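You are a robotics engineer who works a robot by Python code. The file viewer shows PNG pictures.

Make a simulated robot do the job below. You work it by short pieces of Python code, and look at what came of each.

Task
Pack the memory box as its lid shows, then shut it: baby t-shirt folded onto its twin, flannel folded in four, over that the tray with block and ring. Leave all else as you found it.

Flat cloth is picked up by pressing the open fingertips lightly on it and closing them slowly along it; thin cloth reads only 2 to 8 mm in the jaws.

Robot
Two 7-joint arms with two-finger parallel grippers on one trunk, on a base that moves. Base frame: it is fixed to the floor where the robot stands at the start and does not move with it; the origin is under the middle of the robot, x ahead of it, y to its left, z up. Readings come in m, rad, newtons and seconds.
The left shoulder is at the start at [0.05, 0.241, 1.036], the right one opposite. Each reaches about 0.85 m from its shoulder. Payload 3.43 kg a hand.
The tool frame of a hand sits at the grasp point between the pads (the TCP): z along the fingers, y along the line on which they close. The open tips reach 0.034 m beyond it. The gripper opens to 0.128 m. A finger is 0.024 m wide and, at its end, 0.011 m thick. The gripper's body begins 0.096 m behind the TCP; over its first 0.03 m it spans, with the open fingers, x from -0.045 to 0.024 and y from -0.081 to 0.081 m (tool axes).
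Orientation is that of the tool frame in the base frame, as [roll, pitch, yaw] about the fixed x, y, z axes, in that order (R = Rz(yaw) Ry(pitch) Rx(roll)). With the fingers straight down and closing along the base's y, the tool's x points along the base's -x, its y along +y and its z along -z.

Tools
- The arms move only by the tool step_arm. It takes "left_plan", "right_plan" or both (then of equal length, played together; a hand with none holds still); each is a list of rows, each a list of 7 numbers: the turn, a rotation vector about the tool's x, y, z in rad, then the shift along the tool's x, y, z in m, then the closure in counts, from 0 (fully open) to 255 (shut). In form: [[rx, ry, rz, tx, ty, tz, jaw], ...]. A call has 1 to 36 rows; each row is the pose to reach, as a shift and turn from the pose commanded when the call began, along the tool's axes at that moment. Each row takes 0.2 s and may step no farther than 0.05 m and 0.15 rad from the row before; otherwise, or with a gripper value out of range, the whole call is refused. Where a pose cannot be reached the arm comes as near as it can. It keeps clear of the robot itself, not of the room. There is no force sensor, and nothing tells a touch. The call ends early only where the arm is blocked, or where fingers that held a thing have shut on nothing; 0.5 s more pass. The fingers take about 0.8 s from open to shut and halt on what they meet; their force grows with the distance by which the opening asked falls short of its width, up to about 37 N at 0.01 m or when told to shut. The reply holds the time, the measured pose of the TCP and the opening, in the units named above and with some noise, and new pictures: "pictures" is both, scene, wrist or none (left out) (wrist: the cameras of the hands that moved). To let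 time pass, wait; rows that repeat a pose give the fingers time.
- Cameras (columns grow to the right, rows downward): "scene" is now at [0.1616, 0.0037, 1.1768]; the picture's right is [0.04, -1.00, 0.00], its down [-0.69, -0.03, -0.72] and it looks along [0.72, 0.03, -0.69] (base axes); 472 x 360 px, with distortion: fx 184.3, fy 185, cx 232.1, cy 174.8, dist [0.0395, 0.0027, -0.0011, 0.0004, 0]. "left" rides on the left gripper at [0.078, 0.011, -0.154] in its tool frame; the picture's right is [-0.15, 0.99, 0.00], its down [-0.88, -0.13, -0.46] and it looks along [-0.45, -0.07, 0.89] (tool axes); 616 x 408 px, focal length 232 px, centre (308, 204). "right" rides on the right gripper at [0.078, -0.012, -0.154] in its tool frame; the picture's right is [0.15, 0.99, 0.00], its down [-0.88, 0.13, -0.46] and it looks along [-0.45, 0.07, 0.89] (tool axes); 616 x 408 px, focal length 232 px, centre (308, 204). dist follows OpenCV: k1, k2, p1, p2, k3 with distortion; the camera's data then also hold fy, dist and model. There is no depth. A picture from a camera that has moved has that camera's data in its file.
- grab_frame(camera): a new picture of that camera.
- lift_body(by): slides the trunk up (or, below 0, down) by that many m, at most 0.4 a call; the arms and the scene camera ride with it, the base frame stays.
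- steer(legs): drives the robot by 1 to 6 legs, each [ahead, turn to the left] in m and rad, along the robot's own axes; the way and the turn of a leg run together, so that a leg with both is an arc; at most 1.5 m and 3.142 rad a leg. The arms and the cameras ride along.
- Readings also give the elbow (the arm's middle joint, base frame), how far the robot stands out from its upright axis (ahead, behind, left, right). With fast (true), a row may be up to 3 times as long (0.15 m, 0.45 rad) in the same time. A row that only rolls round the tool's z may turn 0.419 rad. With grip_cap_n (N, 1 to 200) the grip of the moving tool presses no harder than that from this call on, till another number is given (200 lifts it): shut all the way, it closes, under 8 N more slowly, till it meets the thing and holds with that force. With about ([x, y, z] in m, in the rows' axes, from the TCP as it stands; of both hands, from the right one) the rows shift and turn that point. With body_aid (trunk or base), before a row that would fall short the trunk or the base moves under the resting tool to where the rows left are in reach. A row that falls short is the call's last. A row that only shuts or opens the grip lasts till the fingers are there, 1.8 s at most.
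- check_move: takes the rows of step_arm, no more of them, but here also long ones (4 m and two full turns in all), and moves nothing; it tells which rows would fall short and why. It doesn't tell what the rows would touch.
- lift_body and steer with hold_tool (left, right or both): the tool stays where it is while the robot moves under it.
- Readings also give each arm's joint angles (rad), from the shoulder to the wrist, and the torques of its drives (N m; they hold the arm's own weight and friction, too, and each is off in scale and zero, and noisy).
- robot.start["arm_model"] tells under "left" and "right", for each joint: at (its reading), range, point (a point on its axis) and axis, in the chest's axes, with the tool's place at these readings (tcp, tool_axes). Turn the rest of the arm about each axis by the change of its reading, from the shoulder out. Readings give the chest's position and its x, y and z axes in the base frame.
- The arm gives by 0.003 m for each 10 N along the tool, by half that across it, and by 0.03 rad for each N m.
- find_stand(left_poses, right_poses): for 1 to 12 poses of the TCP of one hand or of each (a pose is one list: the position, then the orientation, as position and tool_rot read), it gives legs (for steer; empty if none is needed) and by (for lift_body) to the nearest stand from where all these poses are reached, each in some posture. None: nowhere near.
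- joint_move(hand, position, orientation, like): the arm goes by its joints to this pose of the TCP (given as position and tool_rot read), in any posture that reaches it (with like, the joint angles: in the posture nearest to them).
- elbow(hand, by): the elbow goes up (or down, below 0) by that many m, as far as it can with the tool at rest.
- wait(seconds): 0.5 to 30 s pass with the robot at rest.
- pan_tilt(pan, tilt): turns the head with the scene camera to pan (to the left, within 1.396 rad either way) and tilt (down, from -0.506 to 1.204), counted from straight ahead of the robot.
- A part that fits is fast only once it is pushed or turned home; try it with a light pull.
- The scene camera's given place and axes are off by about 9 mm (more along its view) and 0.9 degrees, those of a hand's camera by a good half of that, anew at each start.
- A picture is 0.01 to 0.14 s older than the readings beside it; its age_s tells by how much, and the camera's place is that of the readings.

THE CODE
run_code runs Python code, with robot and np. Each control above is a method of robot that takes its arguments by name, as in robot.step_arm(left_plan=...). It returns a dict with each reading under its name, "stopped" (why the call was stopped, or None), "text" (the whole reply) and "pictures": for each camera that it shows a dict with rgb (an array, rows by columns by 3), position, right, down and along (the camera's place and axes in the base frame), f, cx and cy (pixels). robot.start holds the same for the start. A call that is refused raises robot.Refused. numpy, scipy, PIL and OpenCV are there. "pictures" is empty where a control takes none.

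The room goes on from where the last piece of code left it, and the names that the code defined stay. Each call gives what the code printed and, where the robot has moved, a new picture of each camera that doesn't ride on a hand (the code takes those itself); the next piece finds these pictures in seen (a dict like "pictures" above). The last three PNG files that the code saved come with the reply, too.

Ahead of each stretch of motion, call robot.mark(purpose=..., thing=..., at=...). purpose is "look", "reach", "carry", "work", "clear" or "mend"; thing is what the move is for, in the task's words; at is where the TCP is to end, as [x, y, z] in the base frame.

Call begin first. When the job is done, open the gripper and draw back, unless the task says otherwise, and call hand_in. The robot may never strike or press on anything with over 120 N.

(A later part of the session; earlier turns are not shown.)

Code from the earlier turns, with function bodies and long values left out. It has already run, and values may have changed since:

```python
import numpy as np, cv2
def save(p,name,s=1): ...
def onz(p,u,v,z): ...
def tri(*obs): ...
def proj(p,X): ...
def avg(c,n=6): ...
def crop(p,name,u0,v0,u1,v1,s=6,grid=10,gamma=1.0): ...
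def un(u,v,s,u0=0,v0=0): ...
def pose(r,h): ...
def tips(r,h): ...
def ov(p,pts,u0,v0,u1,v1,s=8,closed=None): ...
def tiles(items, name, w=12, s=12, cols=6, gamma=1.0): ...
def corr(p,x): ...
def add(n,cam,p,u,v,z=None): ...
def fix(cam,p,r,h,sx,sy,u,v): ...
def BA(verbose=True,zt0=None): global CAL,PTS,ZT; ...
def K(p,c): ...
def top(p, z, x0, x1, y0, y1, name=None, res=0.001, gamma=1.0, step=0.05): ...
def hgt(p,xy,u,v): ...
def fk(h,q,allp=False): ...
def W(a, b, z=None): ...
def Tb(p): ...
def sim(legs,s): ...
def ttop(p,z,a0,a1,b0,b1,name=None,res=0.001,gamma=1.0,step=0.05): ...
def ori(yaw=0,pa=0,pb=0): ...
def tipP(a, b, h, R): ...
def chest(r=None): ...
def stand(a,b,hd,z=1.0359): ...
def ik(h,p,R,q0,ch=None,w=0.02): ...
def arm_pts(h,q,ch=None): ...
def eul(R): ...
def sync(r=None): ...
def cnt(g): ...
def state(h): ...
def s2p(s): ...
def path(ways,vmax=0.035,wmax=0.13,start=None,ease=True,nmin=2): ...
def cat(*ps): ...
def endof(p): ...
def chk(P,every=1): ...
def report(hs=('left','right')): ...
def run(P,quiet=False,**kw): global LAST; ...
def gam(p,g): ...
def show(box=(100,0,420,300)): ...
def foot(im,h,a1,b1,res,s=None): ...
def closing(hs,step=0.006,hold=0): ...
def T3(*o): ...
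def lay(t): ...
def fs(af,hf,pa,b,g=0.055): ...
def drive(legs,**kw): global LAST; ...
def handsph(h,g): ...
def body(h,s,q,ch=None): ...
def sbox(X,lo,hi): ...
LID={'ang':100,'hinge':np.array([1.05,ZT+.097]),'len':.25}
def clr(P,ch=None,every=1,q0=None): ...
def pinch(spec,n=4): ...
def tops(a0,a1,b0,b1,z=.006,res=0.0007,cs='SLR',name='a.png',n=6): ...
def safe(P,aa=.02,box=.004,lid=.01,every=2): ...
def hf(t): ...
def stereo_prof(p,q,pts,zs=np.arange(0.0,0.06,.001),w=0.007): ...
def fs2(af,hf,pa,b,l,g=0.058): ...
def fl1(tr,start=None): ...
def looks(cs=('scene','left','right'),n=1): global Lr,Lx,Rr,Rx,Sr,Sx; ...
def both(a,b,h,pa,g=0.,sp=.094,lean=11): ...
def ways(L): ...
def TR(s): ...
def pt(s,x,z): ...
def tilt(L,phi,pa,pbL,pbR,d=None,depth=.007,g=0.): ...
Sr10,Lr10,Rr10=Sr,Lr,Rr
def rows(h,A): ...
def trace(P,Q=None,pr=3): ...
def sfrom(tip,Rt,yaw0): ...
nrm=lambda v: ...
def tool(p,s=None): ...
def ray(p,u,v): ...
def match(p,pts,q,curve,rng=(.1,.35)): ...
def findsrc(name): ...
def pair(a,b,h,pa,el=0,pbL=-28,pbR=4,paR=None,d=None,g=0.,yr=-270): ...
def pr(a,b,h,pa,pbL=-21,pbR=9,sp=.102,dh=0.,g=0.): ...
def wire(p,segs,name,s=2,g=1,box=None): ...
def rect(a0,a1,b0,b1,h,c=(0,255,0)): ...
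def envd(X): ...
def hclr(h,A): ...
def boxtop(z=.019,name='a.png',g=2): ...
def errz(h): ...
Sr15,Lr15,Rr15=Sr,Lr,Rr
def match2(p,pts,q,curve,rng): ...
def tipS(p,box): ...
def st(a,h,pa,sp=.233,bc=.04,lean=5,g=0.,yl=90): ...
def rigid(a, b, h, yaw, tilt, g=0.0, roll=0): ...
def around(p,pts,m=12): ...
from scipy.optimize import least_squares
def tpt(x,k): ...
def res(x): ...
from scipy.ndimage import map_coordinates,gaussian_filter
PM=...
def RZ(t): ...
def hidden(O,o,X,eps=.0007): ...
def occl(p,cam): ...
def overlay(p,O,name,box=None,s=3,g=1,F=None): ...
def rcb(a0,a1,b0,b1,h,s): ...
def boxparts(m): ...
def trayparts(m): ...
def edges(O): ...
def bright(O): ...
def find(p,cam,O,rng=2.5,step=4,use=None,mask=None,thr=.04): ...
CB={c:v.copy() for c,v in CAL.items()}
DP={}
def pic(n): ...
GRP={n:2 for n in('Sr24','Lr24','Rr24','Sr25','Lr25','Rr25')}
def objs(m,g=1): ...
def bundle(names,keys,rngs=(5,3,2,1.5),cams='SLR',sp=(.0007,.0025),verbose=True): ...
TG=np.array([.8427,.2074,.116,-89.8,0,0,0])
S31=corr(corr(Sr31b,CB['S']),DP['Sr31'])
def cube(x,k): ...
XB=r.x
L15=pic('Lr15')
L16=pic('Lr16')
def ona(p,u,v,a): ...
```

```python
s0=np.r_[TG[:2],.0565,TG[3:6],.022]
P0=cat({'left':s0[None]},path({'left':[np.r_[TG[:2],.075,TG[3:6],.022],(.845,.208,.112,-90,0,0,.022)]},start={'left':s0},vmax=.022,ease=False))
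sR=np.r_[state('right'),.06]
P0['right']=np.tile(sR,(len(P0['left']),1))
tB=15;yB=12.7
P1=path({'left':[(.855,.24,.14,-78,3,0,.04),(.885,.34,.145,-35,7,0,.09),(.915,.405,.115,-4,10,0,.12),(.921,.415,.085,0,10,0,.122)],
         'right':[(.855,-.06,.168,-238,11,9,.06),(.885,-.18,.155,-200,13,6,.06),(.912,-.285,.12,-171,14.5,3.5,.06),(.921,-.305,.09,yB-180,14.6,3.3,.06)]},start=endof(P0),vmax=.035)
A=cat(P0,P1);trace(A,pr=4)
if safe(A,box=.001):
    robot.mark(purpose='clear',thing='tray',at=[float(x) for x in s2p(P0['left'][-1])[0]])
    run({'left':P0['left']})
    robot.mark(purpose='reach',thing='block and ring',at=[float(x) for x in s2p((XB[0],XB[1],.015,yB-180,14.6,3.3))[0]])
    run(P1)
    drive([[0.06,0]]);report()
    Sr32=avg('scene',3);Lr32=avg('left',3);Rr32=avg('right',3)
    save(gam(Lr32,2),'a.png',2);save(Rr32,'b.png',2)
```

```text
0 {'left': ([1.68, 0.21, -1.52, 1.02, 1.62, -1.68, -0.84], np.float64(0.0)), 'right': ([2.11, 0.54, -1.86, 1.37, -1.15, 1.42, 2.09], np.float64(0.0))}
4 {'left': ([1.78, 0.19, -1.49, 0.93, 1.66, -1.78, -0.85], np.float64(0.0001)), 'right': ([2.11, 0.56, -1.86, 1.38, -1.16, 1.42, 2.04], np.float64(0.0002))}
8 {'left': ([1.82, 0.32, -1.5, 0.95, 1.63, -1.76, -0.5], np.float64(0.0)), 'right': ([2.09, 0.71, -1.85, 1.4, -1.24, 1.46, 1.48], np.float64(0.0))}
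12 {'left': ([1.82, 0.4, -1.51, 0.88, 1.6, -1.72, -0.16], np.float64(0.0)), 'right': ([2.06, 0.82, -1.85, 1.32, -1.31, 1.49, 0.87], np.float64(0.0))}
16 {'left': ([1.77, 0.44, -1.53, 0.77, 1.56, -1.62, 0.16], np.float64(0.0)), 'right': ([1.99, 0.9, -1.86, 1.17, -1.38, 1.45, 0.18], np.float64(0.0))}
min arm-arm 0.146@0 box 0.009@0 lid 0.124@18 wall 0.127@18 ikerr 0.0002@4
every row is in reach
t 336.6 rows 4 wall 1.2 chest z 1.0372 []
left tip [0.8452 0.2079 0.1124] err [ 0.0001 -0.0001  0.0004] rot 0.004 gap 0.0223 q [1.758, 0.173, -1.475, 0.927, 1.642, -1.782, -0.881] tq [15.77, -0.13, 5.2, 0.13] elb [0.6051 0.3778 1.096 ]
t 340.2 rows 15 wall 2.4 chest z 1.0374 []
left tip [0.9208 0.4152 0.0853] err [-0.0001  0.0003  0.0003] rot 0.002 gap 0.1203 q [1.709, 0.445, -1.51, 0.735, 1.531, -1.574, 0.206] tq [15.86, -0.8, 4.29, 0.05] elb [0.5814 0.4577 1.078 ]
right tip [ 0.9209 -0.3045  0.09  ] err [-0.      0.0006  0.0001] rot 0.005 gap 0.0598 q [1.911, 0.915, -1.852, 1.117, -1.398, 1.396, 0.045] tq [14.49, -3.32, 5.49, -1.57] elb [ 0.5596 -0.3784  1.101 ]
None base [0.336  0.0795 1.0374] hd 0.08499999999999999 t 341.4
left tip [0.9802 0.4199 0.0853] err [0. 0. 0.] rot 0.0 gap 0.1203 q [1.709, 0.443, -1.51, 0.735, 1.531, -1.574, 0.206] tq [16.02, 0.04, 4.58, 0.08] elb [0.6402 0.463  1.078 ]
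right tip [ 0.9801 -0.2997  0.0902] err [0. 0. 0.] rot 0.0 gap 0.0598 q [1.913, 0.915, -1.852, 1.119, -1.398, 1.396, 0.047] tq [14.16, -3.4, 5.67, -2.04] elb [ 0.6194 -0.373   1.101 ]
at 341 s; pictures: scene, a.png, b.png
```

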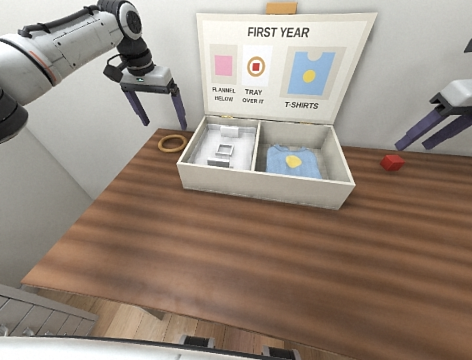

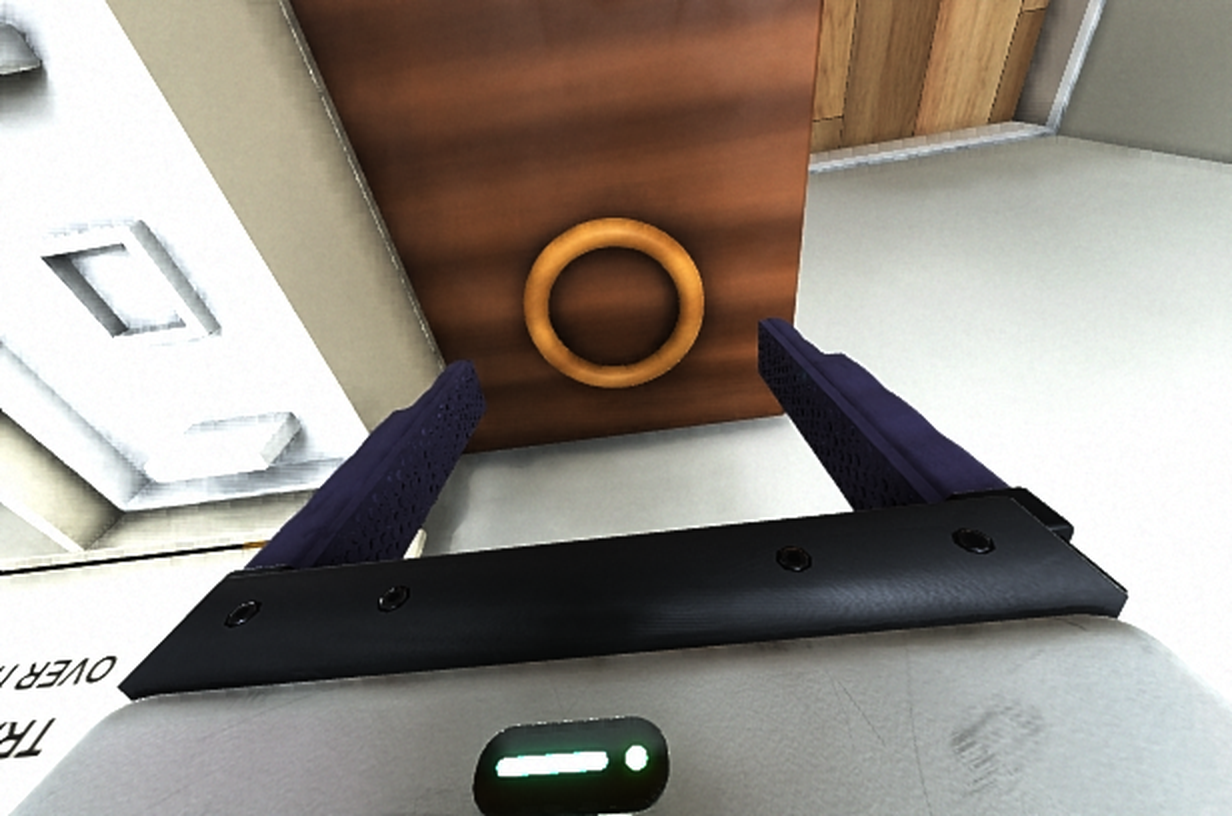

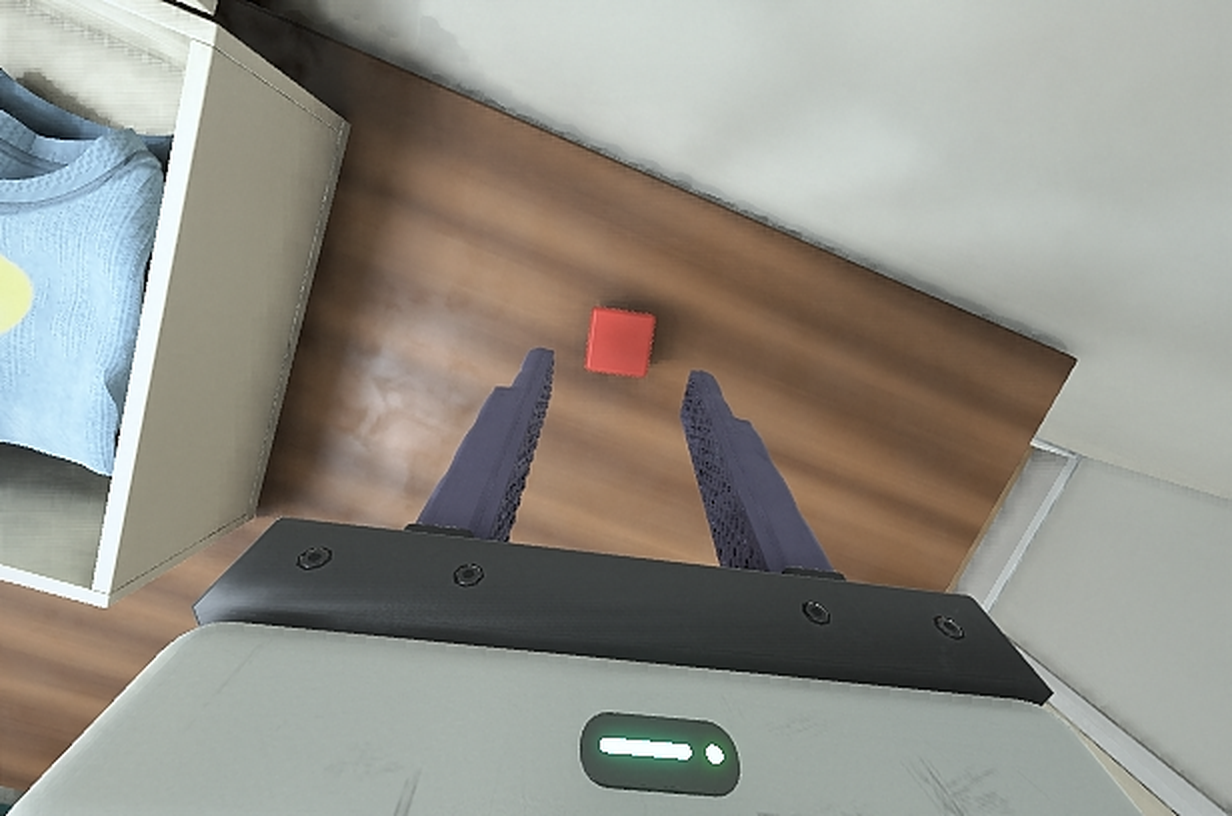

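```python
for n in('Sr32','Lr32','Rr32'): GRP[n]=9
PM.update({k+'9':PM[k+'8'] for k in('ta','tb','tz','ty','tp','tq')})
bundle(['Sr32','Lr32','Rr32'],['ta9','tb9','tz9','ty9','tp9','tq9'],rngs=(4,3,2,1.5),cams='')
R32=pic('Rr32');L32=pic('Lr32');S32=pic('Sr32')
def redmask(p):
    im=p['rgb'].astype(float);return (im[...,0]-1.6*im[...,1])
def blockfit(p,z,box):
    u0,v0,u1,v1=box;s=8
    m=cv2.resize(redmask(p)[v0:v1,u0:u1].astype(np.float32),None,fx=s,fy=s,interpolation=cv2.INTER_CUBIC)
    th=(np.percentile(m,95)+np.percentile(m,30))/2
    c=max(cv2.findContours((m>th).astype(np.uint8),cv2.RETR_EXTERNAL,cv2.CHAIN_APPROX_NONE)[0],key=len)[:,0]
    X=np.array([Tb(onz(p,(x+.5)/s-.5+u0,(y+.5)/s-.5+v0,ZT+z))[:2] for x,y in c[::3]])
    return cv2.minAreaRect((X*1000).astype(np.float32))
print(blockfit(R32,.037,(280,140,340,200)),blockfit(K(Rr32,'R'),.037,(280,140,340,200)))
def ringfit(p,z,c0,g=1):
    im=p['rgb'].astype(float);f=im[...,1]*1.0+im[...,0]*.5-im[...,2]*1.2;out=[]
    for t in np.linspace(0,2*np.pi,72,endpoint=False):
        r=np.linspace(.028,.062,137);X=np.array([W(c0[0]+x*np.cos(t),c0[1]+x*np.sin(t),ZT+z) for x in r]);uv=proj(p,X)
        y=gaussian_filter(map_coordinates(f,[uv[:,1],uv[:,0]],order=3),2);d=np.gradient(y);k=d.argmin();j=d[:k].argmax() if k>0 else 0
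        out.append((t,r[j],r[k]))
    o=np.array(out);res=[]
    for k in(1,2):
        P=np.c_[c0[0]+o[:,k]*np.cos(o[:,0]),c0[1]+o[:,k]*np.sin(o[:,0])]
        res.append(least_squares(lambda x:np.linalg.norm(P-x[:2],axis=1)-x[2],[*c0,.045],loss='soft_l1',f_scale=.0004).x)
    return res
print(ringfit(L32,.009,(.9925,.4205)),ringfit(K(Lr32,'L'),.009,(.9925,.4205)),ringfit(S32,.009,(.9925,.4205)))
crop(R32,'a.png',280,140,345,200,14,5,1);crop(L32,'b.png',250,95,365,205,8,10,1.3)
```

```text
{'Sr32': (339, 0.14), 'Lr32': (209, 0.17), 'Rr32': (93, 0.16)}
{'ta9': (0.9248, 0.7), 'tb9': (0.2091, 0.4), 'tz9': (0.0457, 0.5), 'ty9': (-1.5738, 4.7), 'tp9': (-0.003, 4.2), 'tq9': (-0.0027, 4.5)}
Sr32 [-0.  -0.  -0.1  0.3  0.2  0.2]; Lr32 [-0.1 -0.1 -0.1  0.5  0.1  0.2]; Rr32 [ 0.1  0.  -0.1 -0.7 -0.7  0.7]; 
((993.2508544921875, -296.59375), (36.93836975097656, 37.15293884277344), 12.689545631408691) ((993.4412841796875, -296.58612060546875), (36.91869354248047, 37.136444091796875), 12.736713409423828)
[array([0.991 , 0.4184, 0.0378]), array([0.9921, 0.4184, 0.0525])] [array([0.9913, 0.4184, 0.0378]), array([0.9924, 0.4183, 0.0525])] [array([0.9953, 0.4219, 0.0382]), array([0.9955, 0.4219, 0.0533])]
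at 341 s; pictures: a.png, b.png
```

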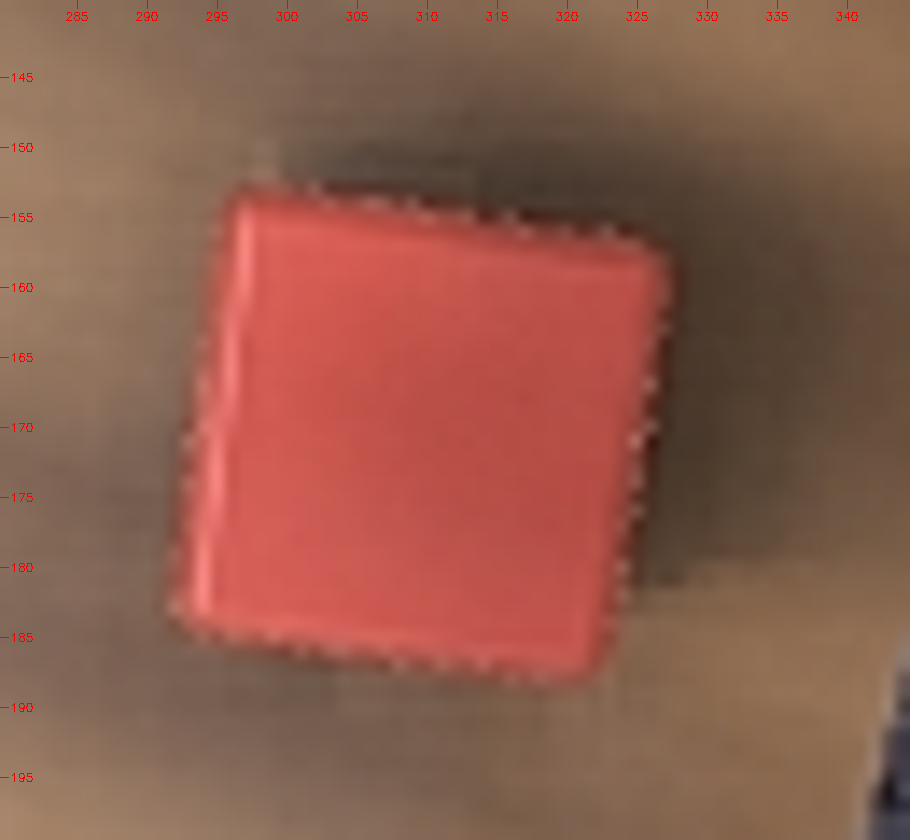

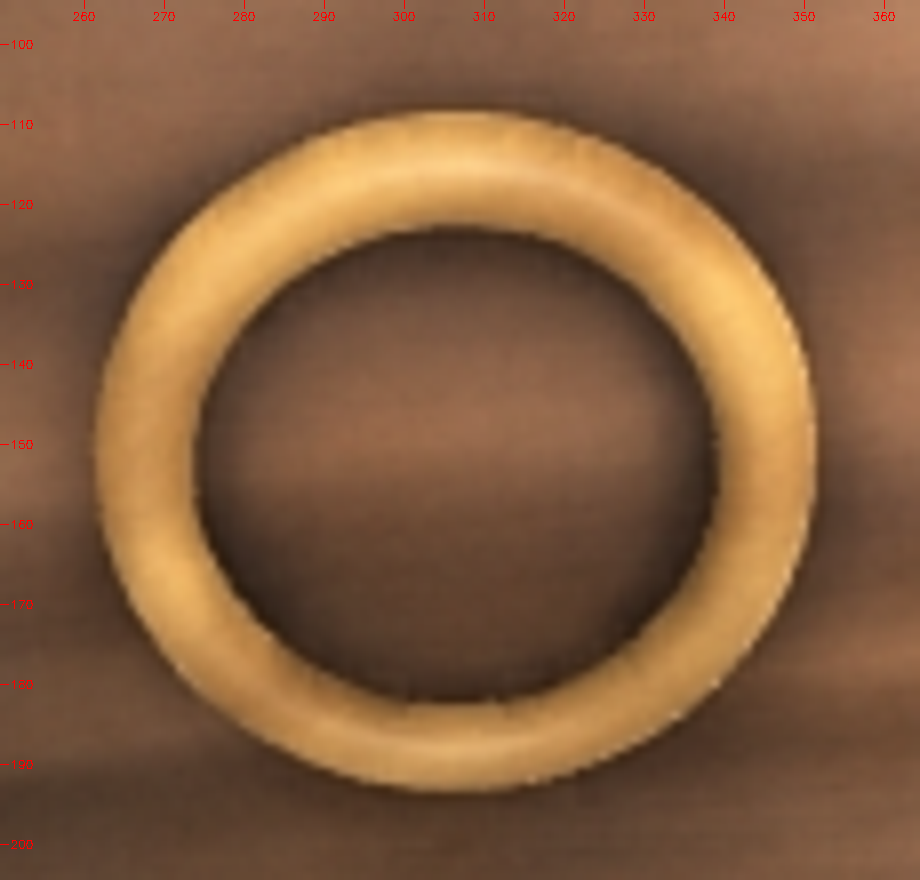

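```python
GB=(.9933+.0023,-.2966+.0005,.018,yB-180,14.6,3.3);GRg=(.9918+.0008,.4187,.0037,0,10,0)
P=path({'left':[(.987,.4187,.04,0,10,0,.124),GRg+(.124,)],'right':[(.9885,-.2977,.046,yB-180,14.6,3.3,.058),GB+(.056,)]},vmax=.02)
if safe(P):
    run(P)
    Sr33=avg('scene',1);Lr33=avg('left',2);Rr33=avg('right',2);L33=K(Lr33,'L');R33=K(Rr33,'R')
    print(blockfit(R33,.037,(270,150,350,235)),ringfit(L33,.009,(.9925,.4205)))
    crop(L33,'a.png',190,90,430,270,5,10,1.3);crop(R33,'b.png',240,130,390,260,7,10,1)
```

```text
min arm-arm 0.440@5 box 0.032@4 lid 0.068@2 wall 0.052@5 ikerr 0.0001@5
every row is in reach
t 343.0 rows 6 wall 1.3 chest z 1.0375 []
left tip [0.9922 0.4189 0.0037] err [-0.0004  0.0002  0.    ] rot 0.004 gap 0.1233 q [1.566, 0.415, -1.499, 0.686, 1.484, -1.442, 0.185] tq [16.12, 0.53, 3.92, 0.72] elb [0.6471 0.4547 1.037 ]
right tip [ 0.9962 -0.2965  0.018 ] err [ 0.0007 -0.0003  0.0001] rot 0.006 gap 0.0568 q [1.761, 0.881, -1.855, 1.07, -1.41, 1.253, 0.031] tq [15.35, -2.05, 5.38, -1.78] elb [ 0.6336 -0.3654  1.072 ]
((993.3833618164062, -295.8362731933594), (36.51028060913086, 37.419105529785156), 12.286930084228516) [array([0.9913, 0.4185, 0.0374]), array([0.9933, 0.4182, 0.0531])]
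at 343 s; pictures: scene, a.png, b.png
```

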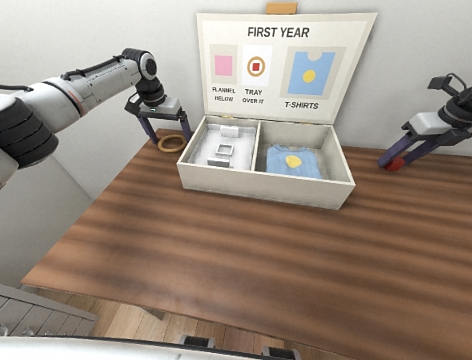

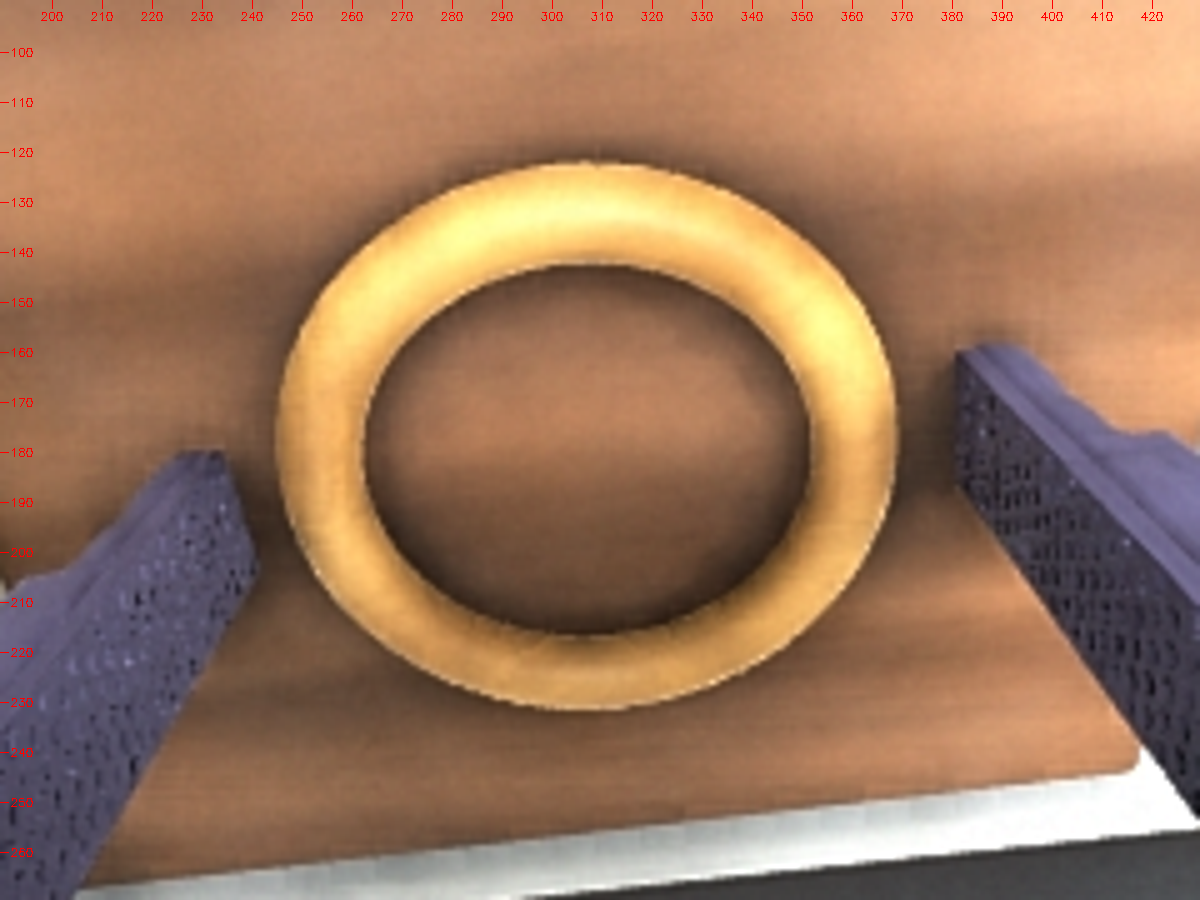

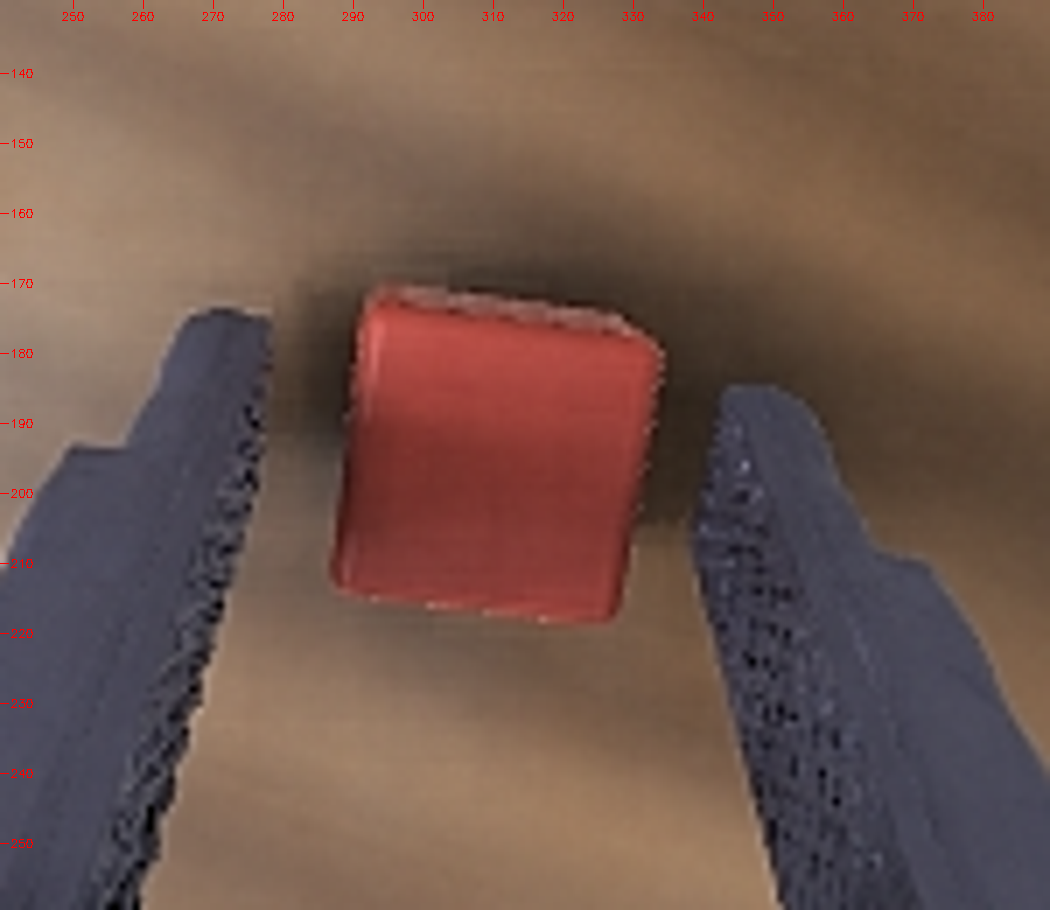

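```python
run({'left':np.array([GRg+(.112,),GRg+(.102,),GRg+(.085,)]),'right':np.array([GB+(.046,),GB+(.036,),GB+(.018,)])})
Rr34=avg('right',3);Lr34=avg('left',3);R34=K(Rr34,'R');L34=K(Lr34,'L');sB=state('right');sRg=state('left')
bf=blockfit(R34,.037,(270,150,350,235));rf=ringfit(L34,.009,(.9925,.4205));print(bf,rf)
NC=np.array([PM['ta9'],PM['tb9']]);NC=(NC+[PM['ta8'],PM['tb8']])/2;print(NC)
off=RZ(np.radians(-yB))[:2,:2]@(np.array(bf[0])/1000-np.array(GB[:2]));print('block - tips',off)
HB=(NC[0]-off[0],NC[1]-off[1],.018+.05+.016,-180,15,0)
P=path({'right':[(.992,-.296,.06,yB-180,14.6,3.3),(.965,-.26,.125,-171,14.8,2.5),(.93,-.12,.16,-176,15,1),(.922,.08,.155,-180,15,0),(HB[0]-.002,HB[1]-.015,.135,-180,15,0),HB],
        'left':[(.9915,.419,.02,0,10,0),(.987,.421,.05,0,10,0),(.975,.428,.09,0,10,0),(.96,.436,.12,0,10,0),(.952,.44,.133,0,10,0),(.95,.44,.135,0,10,0)]},vmax=.035)
trace(P,pr=4);print(safe(P))
```

```text
t 344.7 rows 3 wall 1.4 chest z 1.0374 []
left tip [0.9928 0.4182 0.0037] err [ 0.0003 -0.0004  0.    ] rot 0.003 gap 0.1028 q [1.566, 0.41, -1.499, 0.679, 1.484, -1.442, 0.183] tq [16.18, 0.61, 4.42, 0.44] elb [0.6482 0.4538 1.037 ]
right tip [ 0.9962 -0.2964  0.0181] err [ 0.0007 -0.0002  0.0002] rot 0.006 gap 0.0347 q [1.763, 0.883, -1.855, 1.07, -1.41, 1.251, 0.031] tq [14.78, -2.53, 5.52, -2.22] elb [ 0.6336 -0.3654  1.072 ]
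((993.4558715820312, -295.09869384765625), (36.38712692260742, 37.15383529663086), 12.114404678344727) [array([0.9918, 0.4184, 0.0374]), array([0.9939, 0.4181, 0.0531])]
[0.9248 0.209 ]
block - tips [-0.0019  0.0014]
0 {'right': ([1.79, 0.89, -1.85, 1.08, -1.41, 1.28, 0.03], np.float64(0.0001)), 'left': ([1.57, 0.42, -1.5, 0.69, 1.48, -1.45, 0.19], np.float64(0.0001))}
4 {'right': ([2.0, 0.9, -1.83, 1.28, -1.42, 1.48, 0.31], np.float64(0.0)), 'left': ([1.65, 0.44, -1.49, 0.72, 1.5, -1.53, 0.2], np.float64(0.0001))}
8 {'right': ([2.06, 0.72, -1.8, 1.45, -1.39, 1.52, 0.72], np.float64(0.0)), 'left': ([1.7, 0.48, -1.48, 0.77, 1.51, -1.59, 0.21], np.float64(0.0001))}
12 {'right': ([2.04, 0.39, -1.78, 1.34, -1.37, 1.5, 0.99], np.float64(0.0)), 'left': ([1.74, 0.51, -1.47, 0.82, 1.52, -1.63, 0.23], np.float64(0.0001))}
16 {'right': ([1.98, -0.02, -1.77, 0.97, -1.35, 1.51, 1.05], np.float64(0.0001)), 'left': ([1.77, 0.54, -1.47, 0.86, 1.52, -1.67, 0.24], np.float64(0.0))}
20 {'right': ([1.85, -0.25, -1.81, 0.71, -1.39, 1.44, 1.03], np.float64(0.0)), 'left': ([1.78, 0.56, -1.46, 0.89, 1.53, -1.68, 0.25], np.float64(0.0))}
min arm-arm 0.073@20 box 0.051@0 lid 0.076@0 wall 0.053@0 ikerr 0.0002@4
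every row is in reach
True
at 345 s; pictures: scene
```

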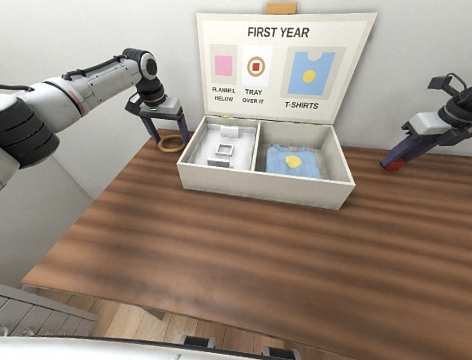

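```python
robot.mark(purpose='carry',thing='block',at=[float(x) for x in s2p((HB[0],HB[1],.068,-180,15,0))[0]])
run(P)
Sr35=avg('scene',3);Rr35=avg('right',4);Lr35=avg('left',2)
for n in('Sr35','Rr35','Lr35'): GRP[n]=9
bundle(['Rr35','Sr35'],[],rngs=(4,3,2,1.5),cams='',sp=(.0015,.004))
R35=pic('Rr35');sH=state('right');dz=sH[2]-sB[2]
print(blockfit(R35,.037+dz,(270,150,350,235)),blockfit(K(Rr35,'R'),.037+dz,(270,150,350,235)),dz)
O=objs(PM,9);overlay(R35,O,'a.png',(170,40,450,290),4,1.5);crop(R35,'b.png',255,135,365,245,9,10,1.5);crop(K(Lr35,'L'),'c.png',190,90,430,270,4,10,1.3)
```

```text
t 349.7 rows 21 wall 5.1 chest z 1.0368 []
right tip [0.9262 0.2073 0.0841] err [-0.0005 -0.0002  0.0001] rot 0.002 gap 0.0347 q [1.843, -0.248, -1.798, 0.714, -1.401, 1.449, 1.03] tq [16.72, 1.83, 3.3, -3.35] elb [ 0.683  -0.0383  1.112 ]
left tip [0.9497 0.4399 0.1351] err [-0.0002 -0.0001  0.0001] rot 0.004 gap 0.1028 q [1.778, 0.557, -1.457, 0.885, 1.525, -1.688, 0.243] tq [14.96, -1.41, 4.81, 0.01] elb [0.6199 0.493  1.095 ]
{'Rr35': (666, 0.33), 'Sr35': (290, 0.13)}
{}
Rr35 [ 2.3 -0.9 -0.7  0.9 -3.5 -0.1]; Sr35 [-0.2  0.1 -0.1 -0.   0.4  0.1]; 
((925.4390869140625, 205.0164794921875), (44.545005798339844, 37.805206298828125), 88.32122039794922) ((924.0942993164062, 206.45065307617188), (44.464054107666016, 37.69107437133789), 88.30033874511719) 0.06599999999999995
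at 350 s; pictures: scene, a.png, b.png, c.png
```

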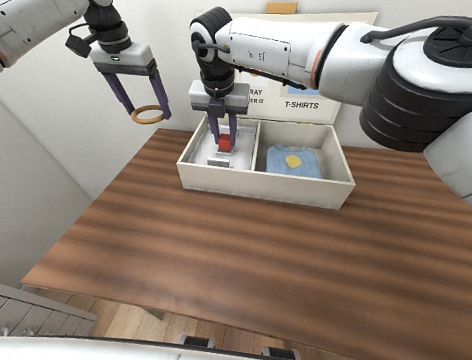

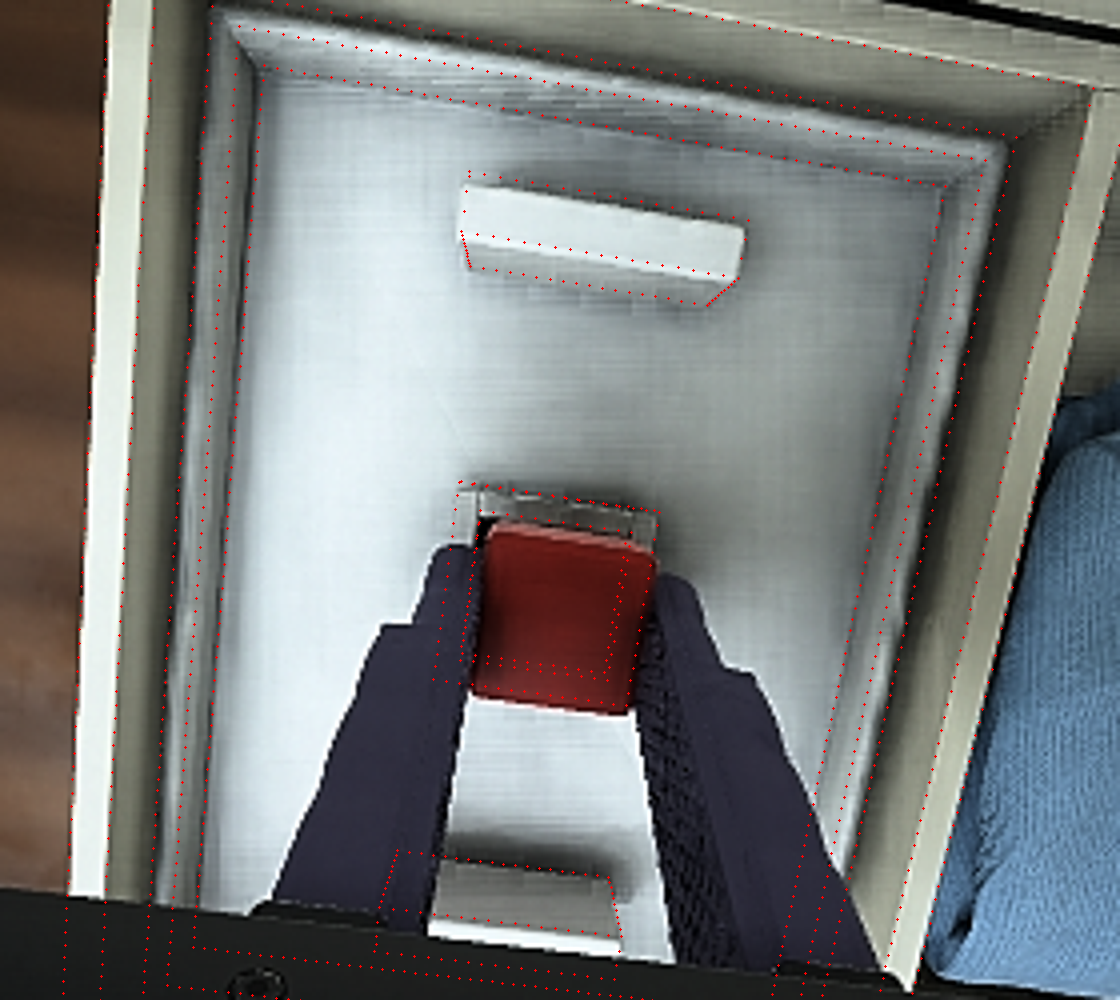

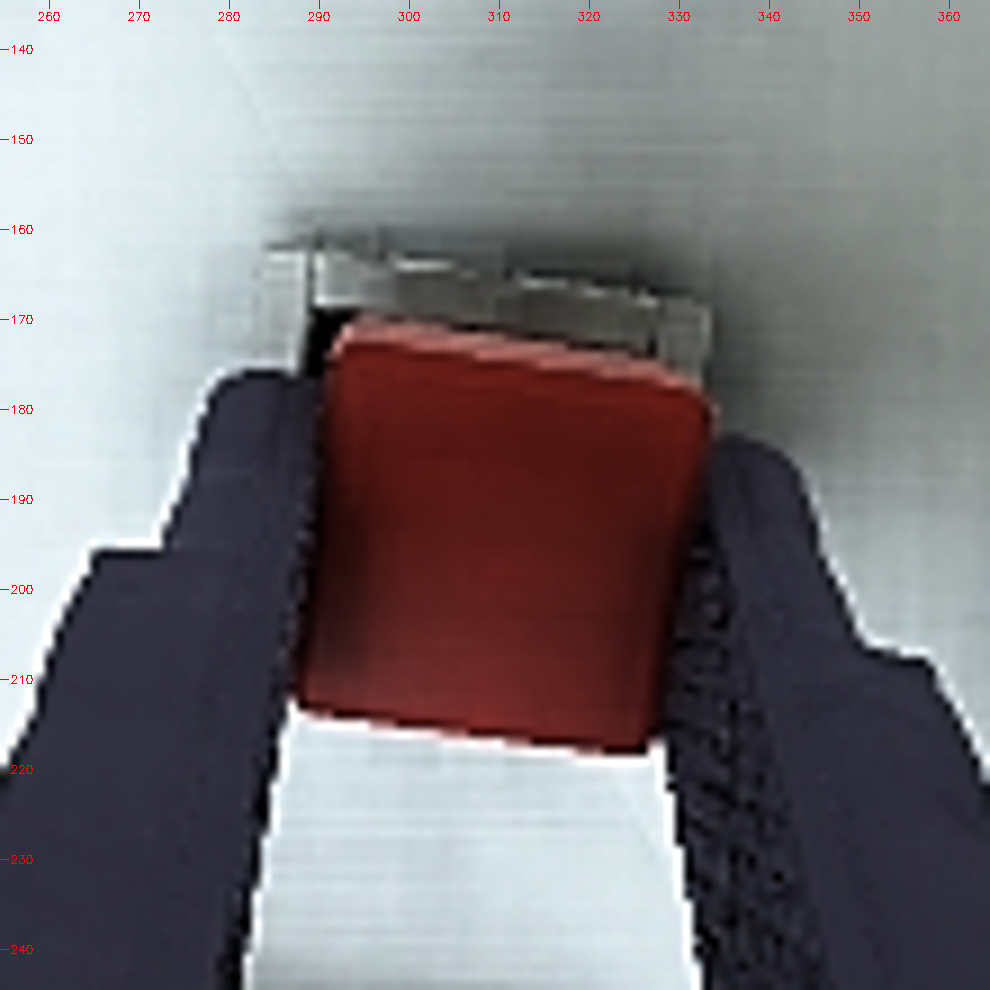

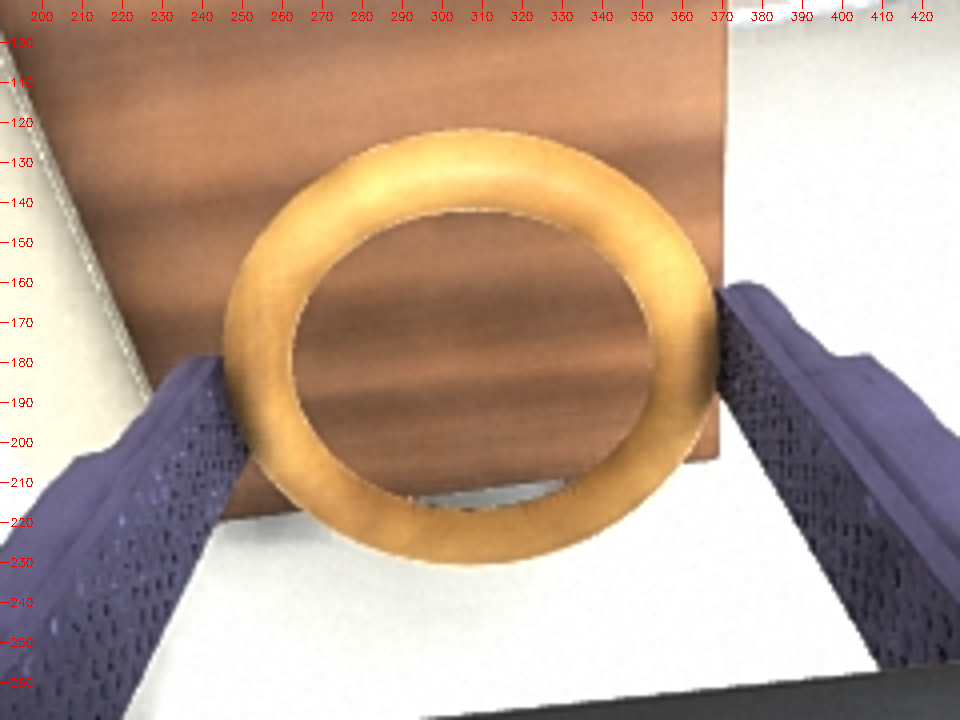

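```python
for p in(K(Rr35,'R'),R35):
    f=lambda u,v,z:Tb(onz(p,u,v,ZT+z))[:2].round(4)
    zt=.037+dz;zn=PM['tz9']+PM['nh']
    print('block L',f(290.5,176,zt),f(287.4,210,zt),'R',f(333.6,183,zt),f(327.6,215,zt),'front',f(292,213.8,zt),f(324,218.2,zt),'back',f(296,173,zt),f(328,177.6,zt))
    print('block bottom back',f(296,169.8,zt-.034),f(324,173.8,zt-.034))
    print('nest outer',f(284,161.8,zn),f(333.6,168.3,zn),'inner',f(289,168.7,zn),f(327.4,173.6,zn))
    print('back handle top',f(286,85.5,PM['tz9']+PM['hh']),f(356.5,96.5,PM['tz9']+PM['hh']),f(284.3,99,PM['tz9']+PM['hh']),f(354.5,110,PM['tz9']+PM['hh']))
Sr35b=avg('scene',8);S35=corr(corr(Sr35b,CB['S']),DP['Sr35']);crop(S35,'a.png',205,125,245,165,22,2,1)
```

```text
block L [0.9375 0.2265] [0.9089 0.2254] R [0.9369 0.1904] [0.9092 0.1909] front [0.9061 0.2211] [0.906  0.1935] back [0.9406 0.2224] [0.9406 0.1958]
block bottom back [0.9411 0.2227] [0.9412 0.1954]
nest outer [0.9467 0.2354] [0.9475 0.1861] inner [0.9408 0.2297] [0.9415 0.1914]
back handle top [1.0088 0.2401] [1.0096 0.181 ] [0.9983 0.2401] [0.9989 0.1807]
block L [0.9389 0.2251] [0.9101 0.224 ] R [0.9382 0.1889] [0.9105 0.1895] front [0.9074 0.2197] [0.9072 0.1921] back [0.942 0.221] [0.942  0.1943]
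block bottom back [0.9425 0.2214] [0.9426 0.1941]
nest outer [0.9482 0.2341] [0.9489 0.1848] inner [0.9422 0.2284] [0.9429 0.1901]
back handle top [1.0104 0.2387] [1.0111 0.1795] [0.9999 0.2388] [1.0004 0.1792]
at 350 s; pictures: a.png
```

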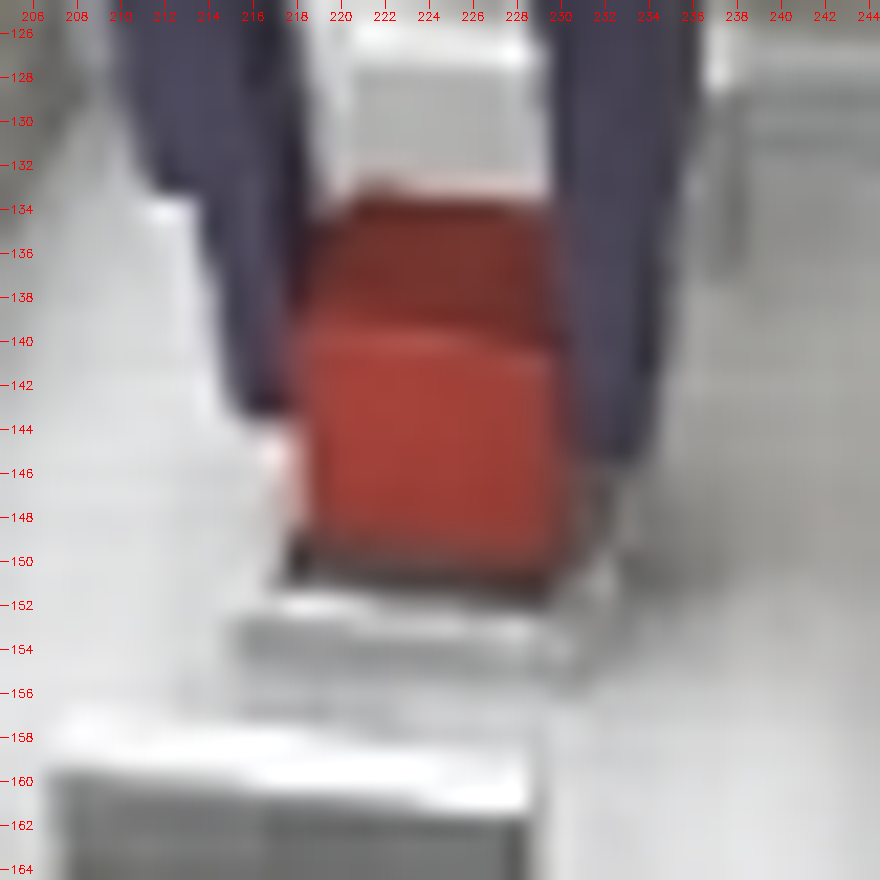

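```python
TB=np.array([HB[0]-.0017,HB[1]+.002,.084,-179.4,15,.15,.018])
P={'right':np.array([np.r_[TB[:2],h,TB[3:]] for h in(.083,.081,.078,.075)])}
run(P)
Rr36=avg('right',3);R36=K(Rr36,'R');crop(R36,'b.png',255,135,365,245,9,10,1.5)
Sr36=avg('scene',6);crop(K(Sr36,'S'),'a.png',205,125,245,165,22,2,1)
```

```text
t 350.7 rows 4 wall 0.9 chest z 1.0368 []
right tip [0.9257 0.2094 0.0753] err [ 0.0006 -0.0001  0.0003] rot 0.005 gap 0.0347 q [1.829, -0.25, -1.805, 0.723, -1.41, 1.433, 1.033] tq [16.09, 2.2, 3.73, -2.94] elb [ 0.6839 -0.0372  1.108 ]
at 351 s; pictures: scene, b.png, a.png
```

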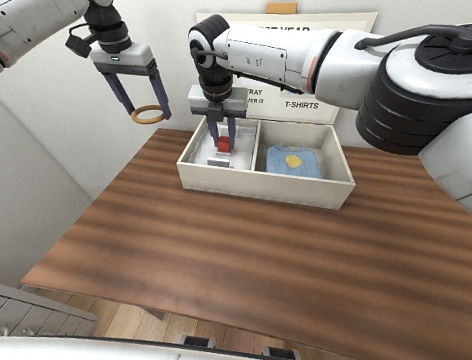

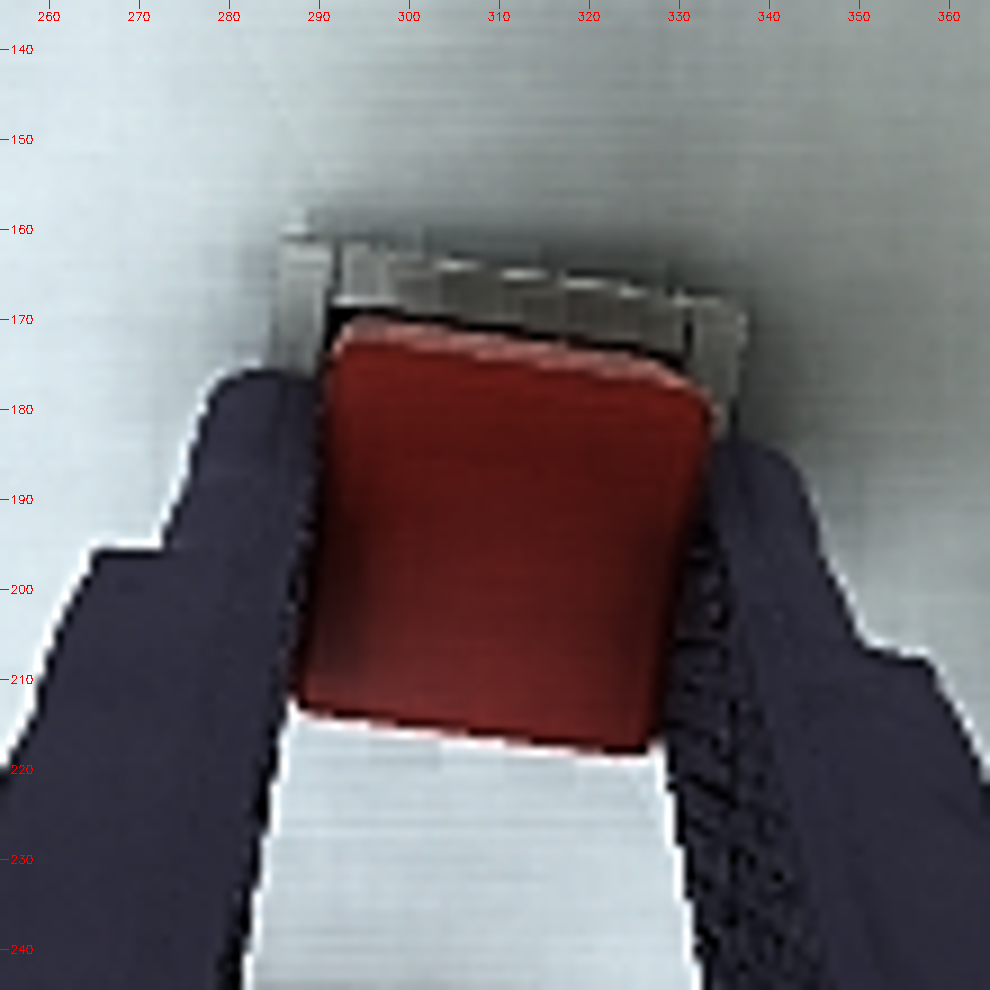

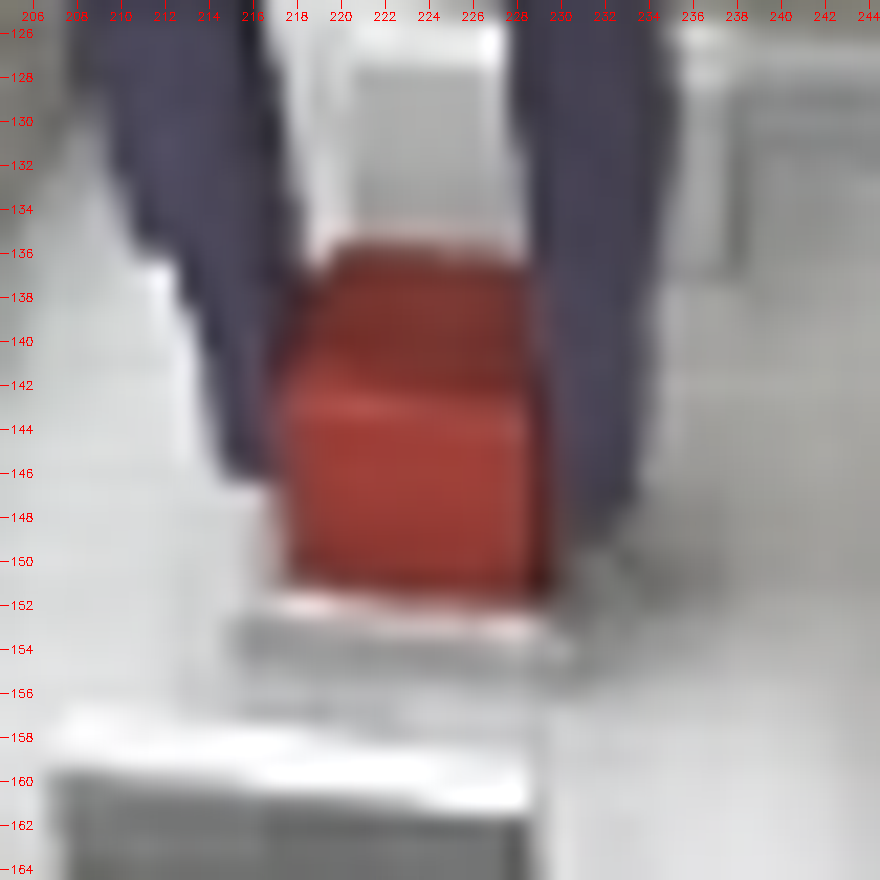

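```python
TB[0]-=.0003
run({'right':np.array([np.r_[TB[:2],h,TB[3:]] for h in(.072,.0695,.068)])})
Rr37=avg('right',2);R37=K(Rr37,'R');crop(R37,'b.png',255,135,365,245,9,10,1.5)
# wall foot, from the earlier hand pictures
crop(pic('Rr32'),'a.png',490,200,560,320,8,5,1);crop(pic('Lr32'),'c.png',395,40,545,100,8,5,2)
```

```text
t 351.6 rows 3 wall 0.9 chest z 1.0369 []
right tip [0.9244 0.2093 0.069 ] err [-0.0003 -0.0002  0.001 ] rot 0.002 gap 0.0347 q [1.82, -0.243, -1.81, 0.742, -1.414, 1.421, 1.045] tq [14.61, 1.87, 3.39, -2.64] elb [ 0.6851 -0.0391  1.106 ]
at 352 s; pictures: scene, b.png, a.png, c.png
```

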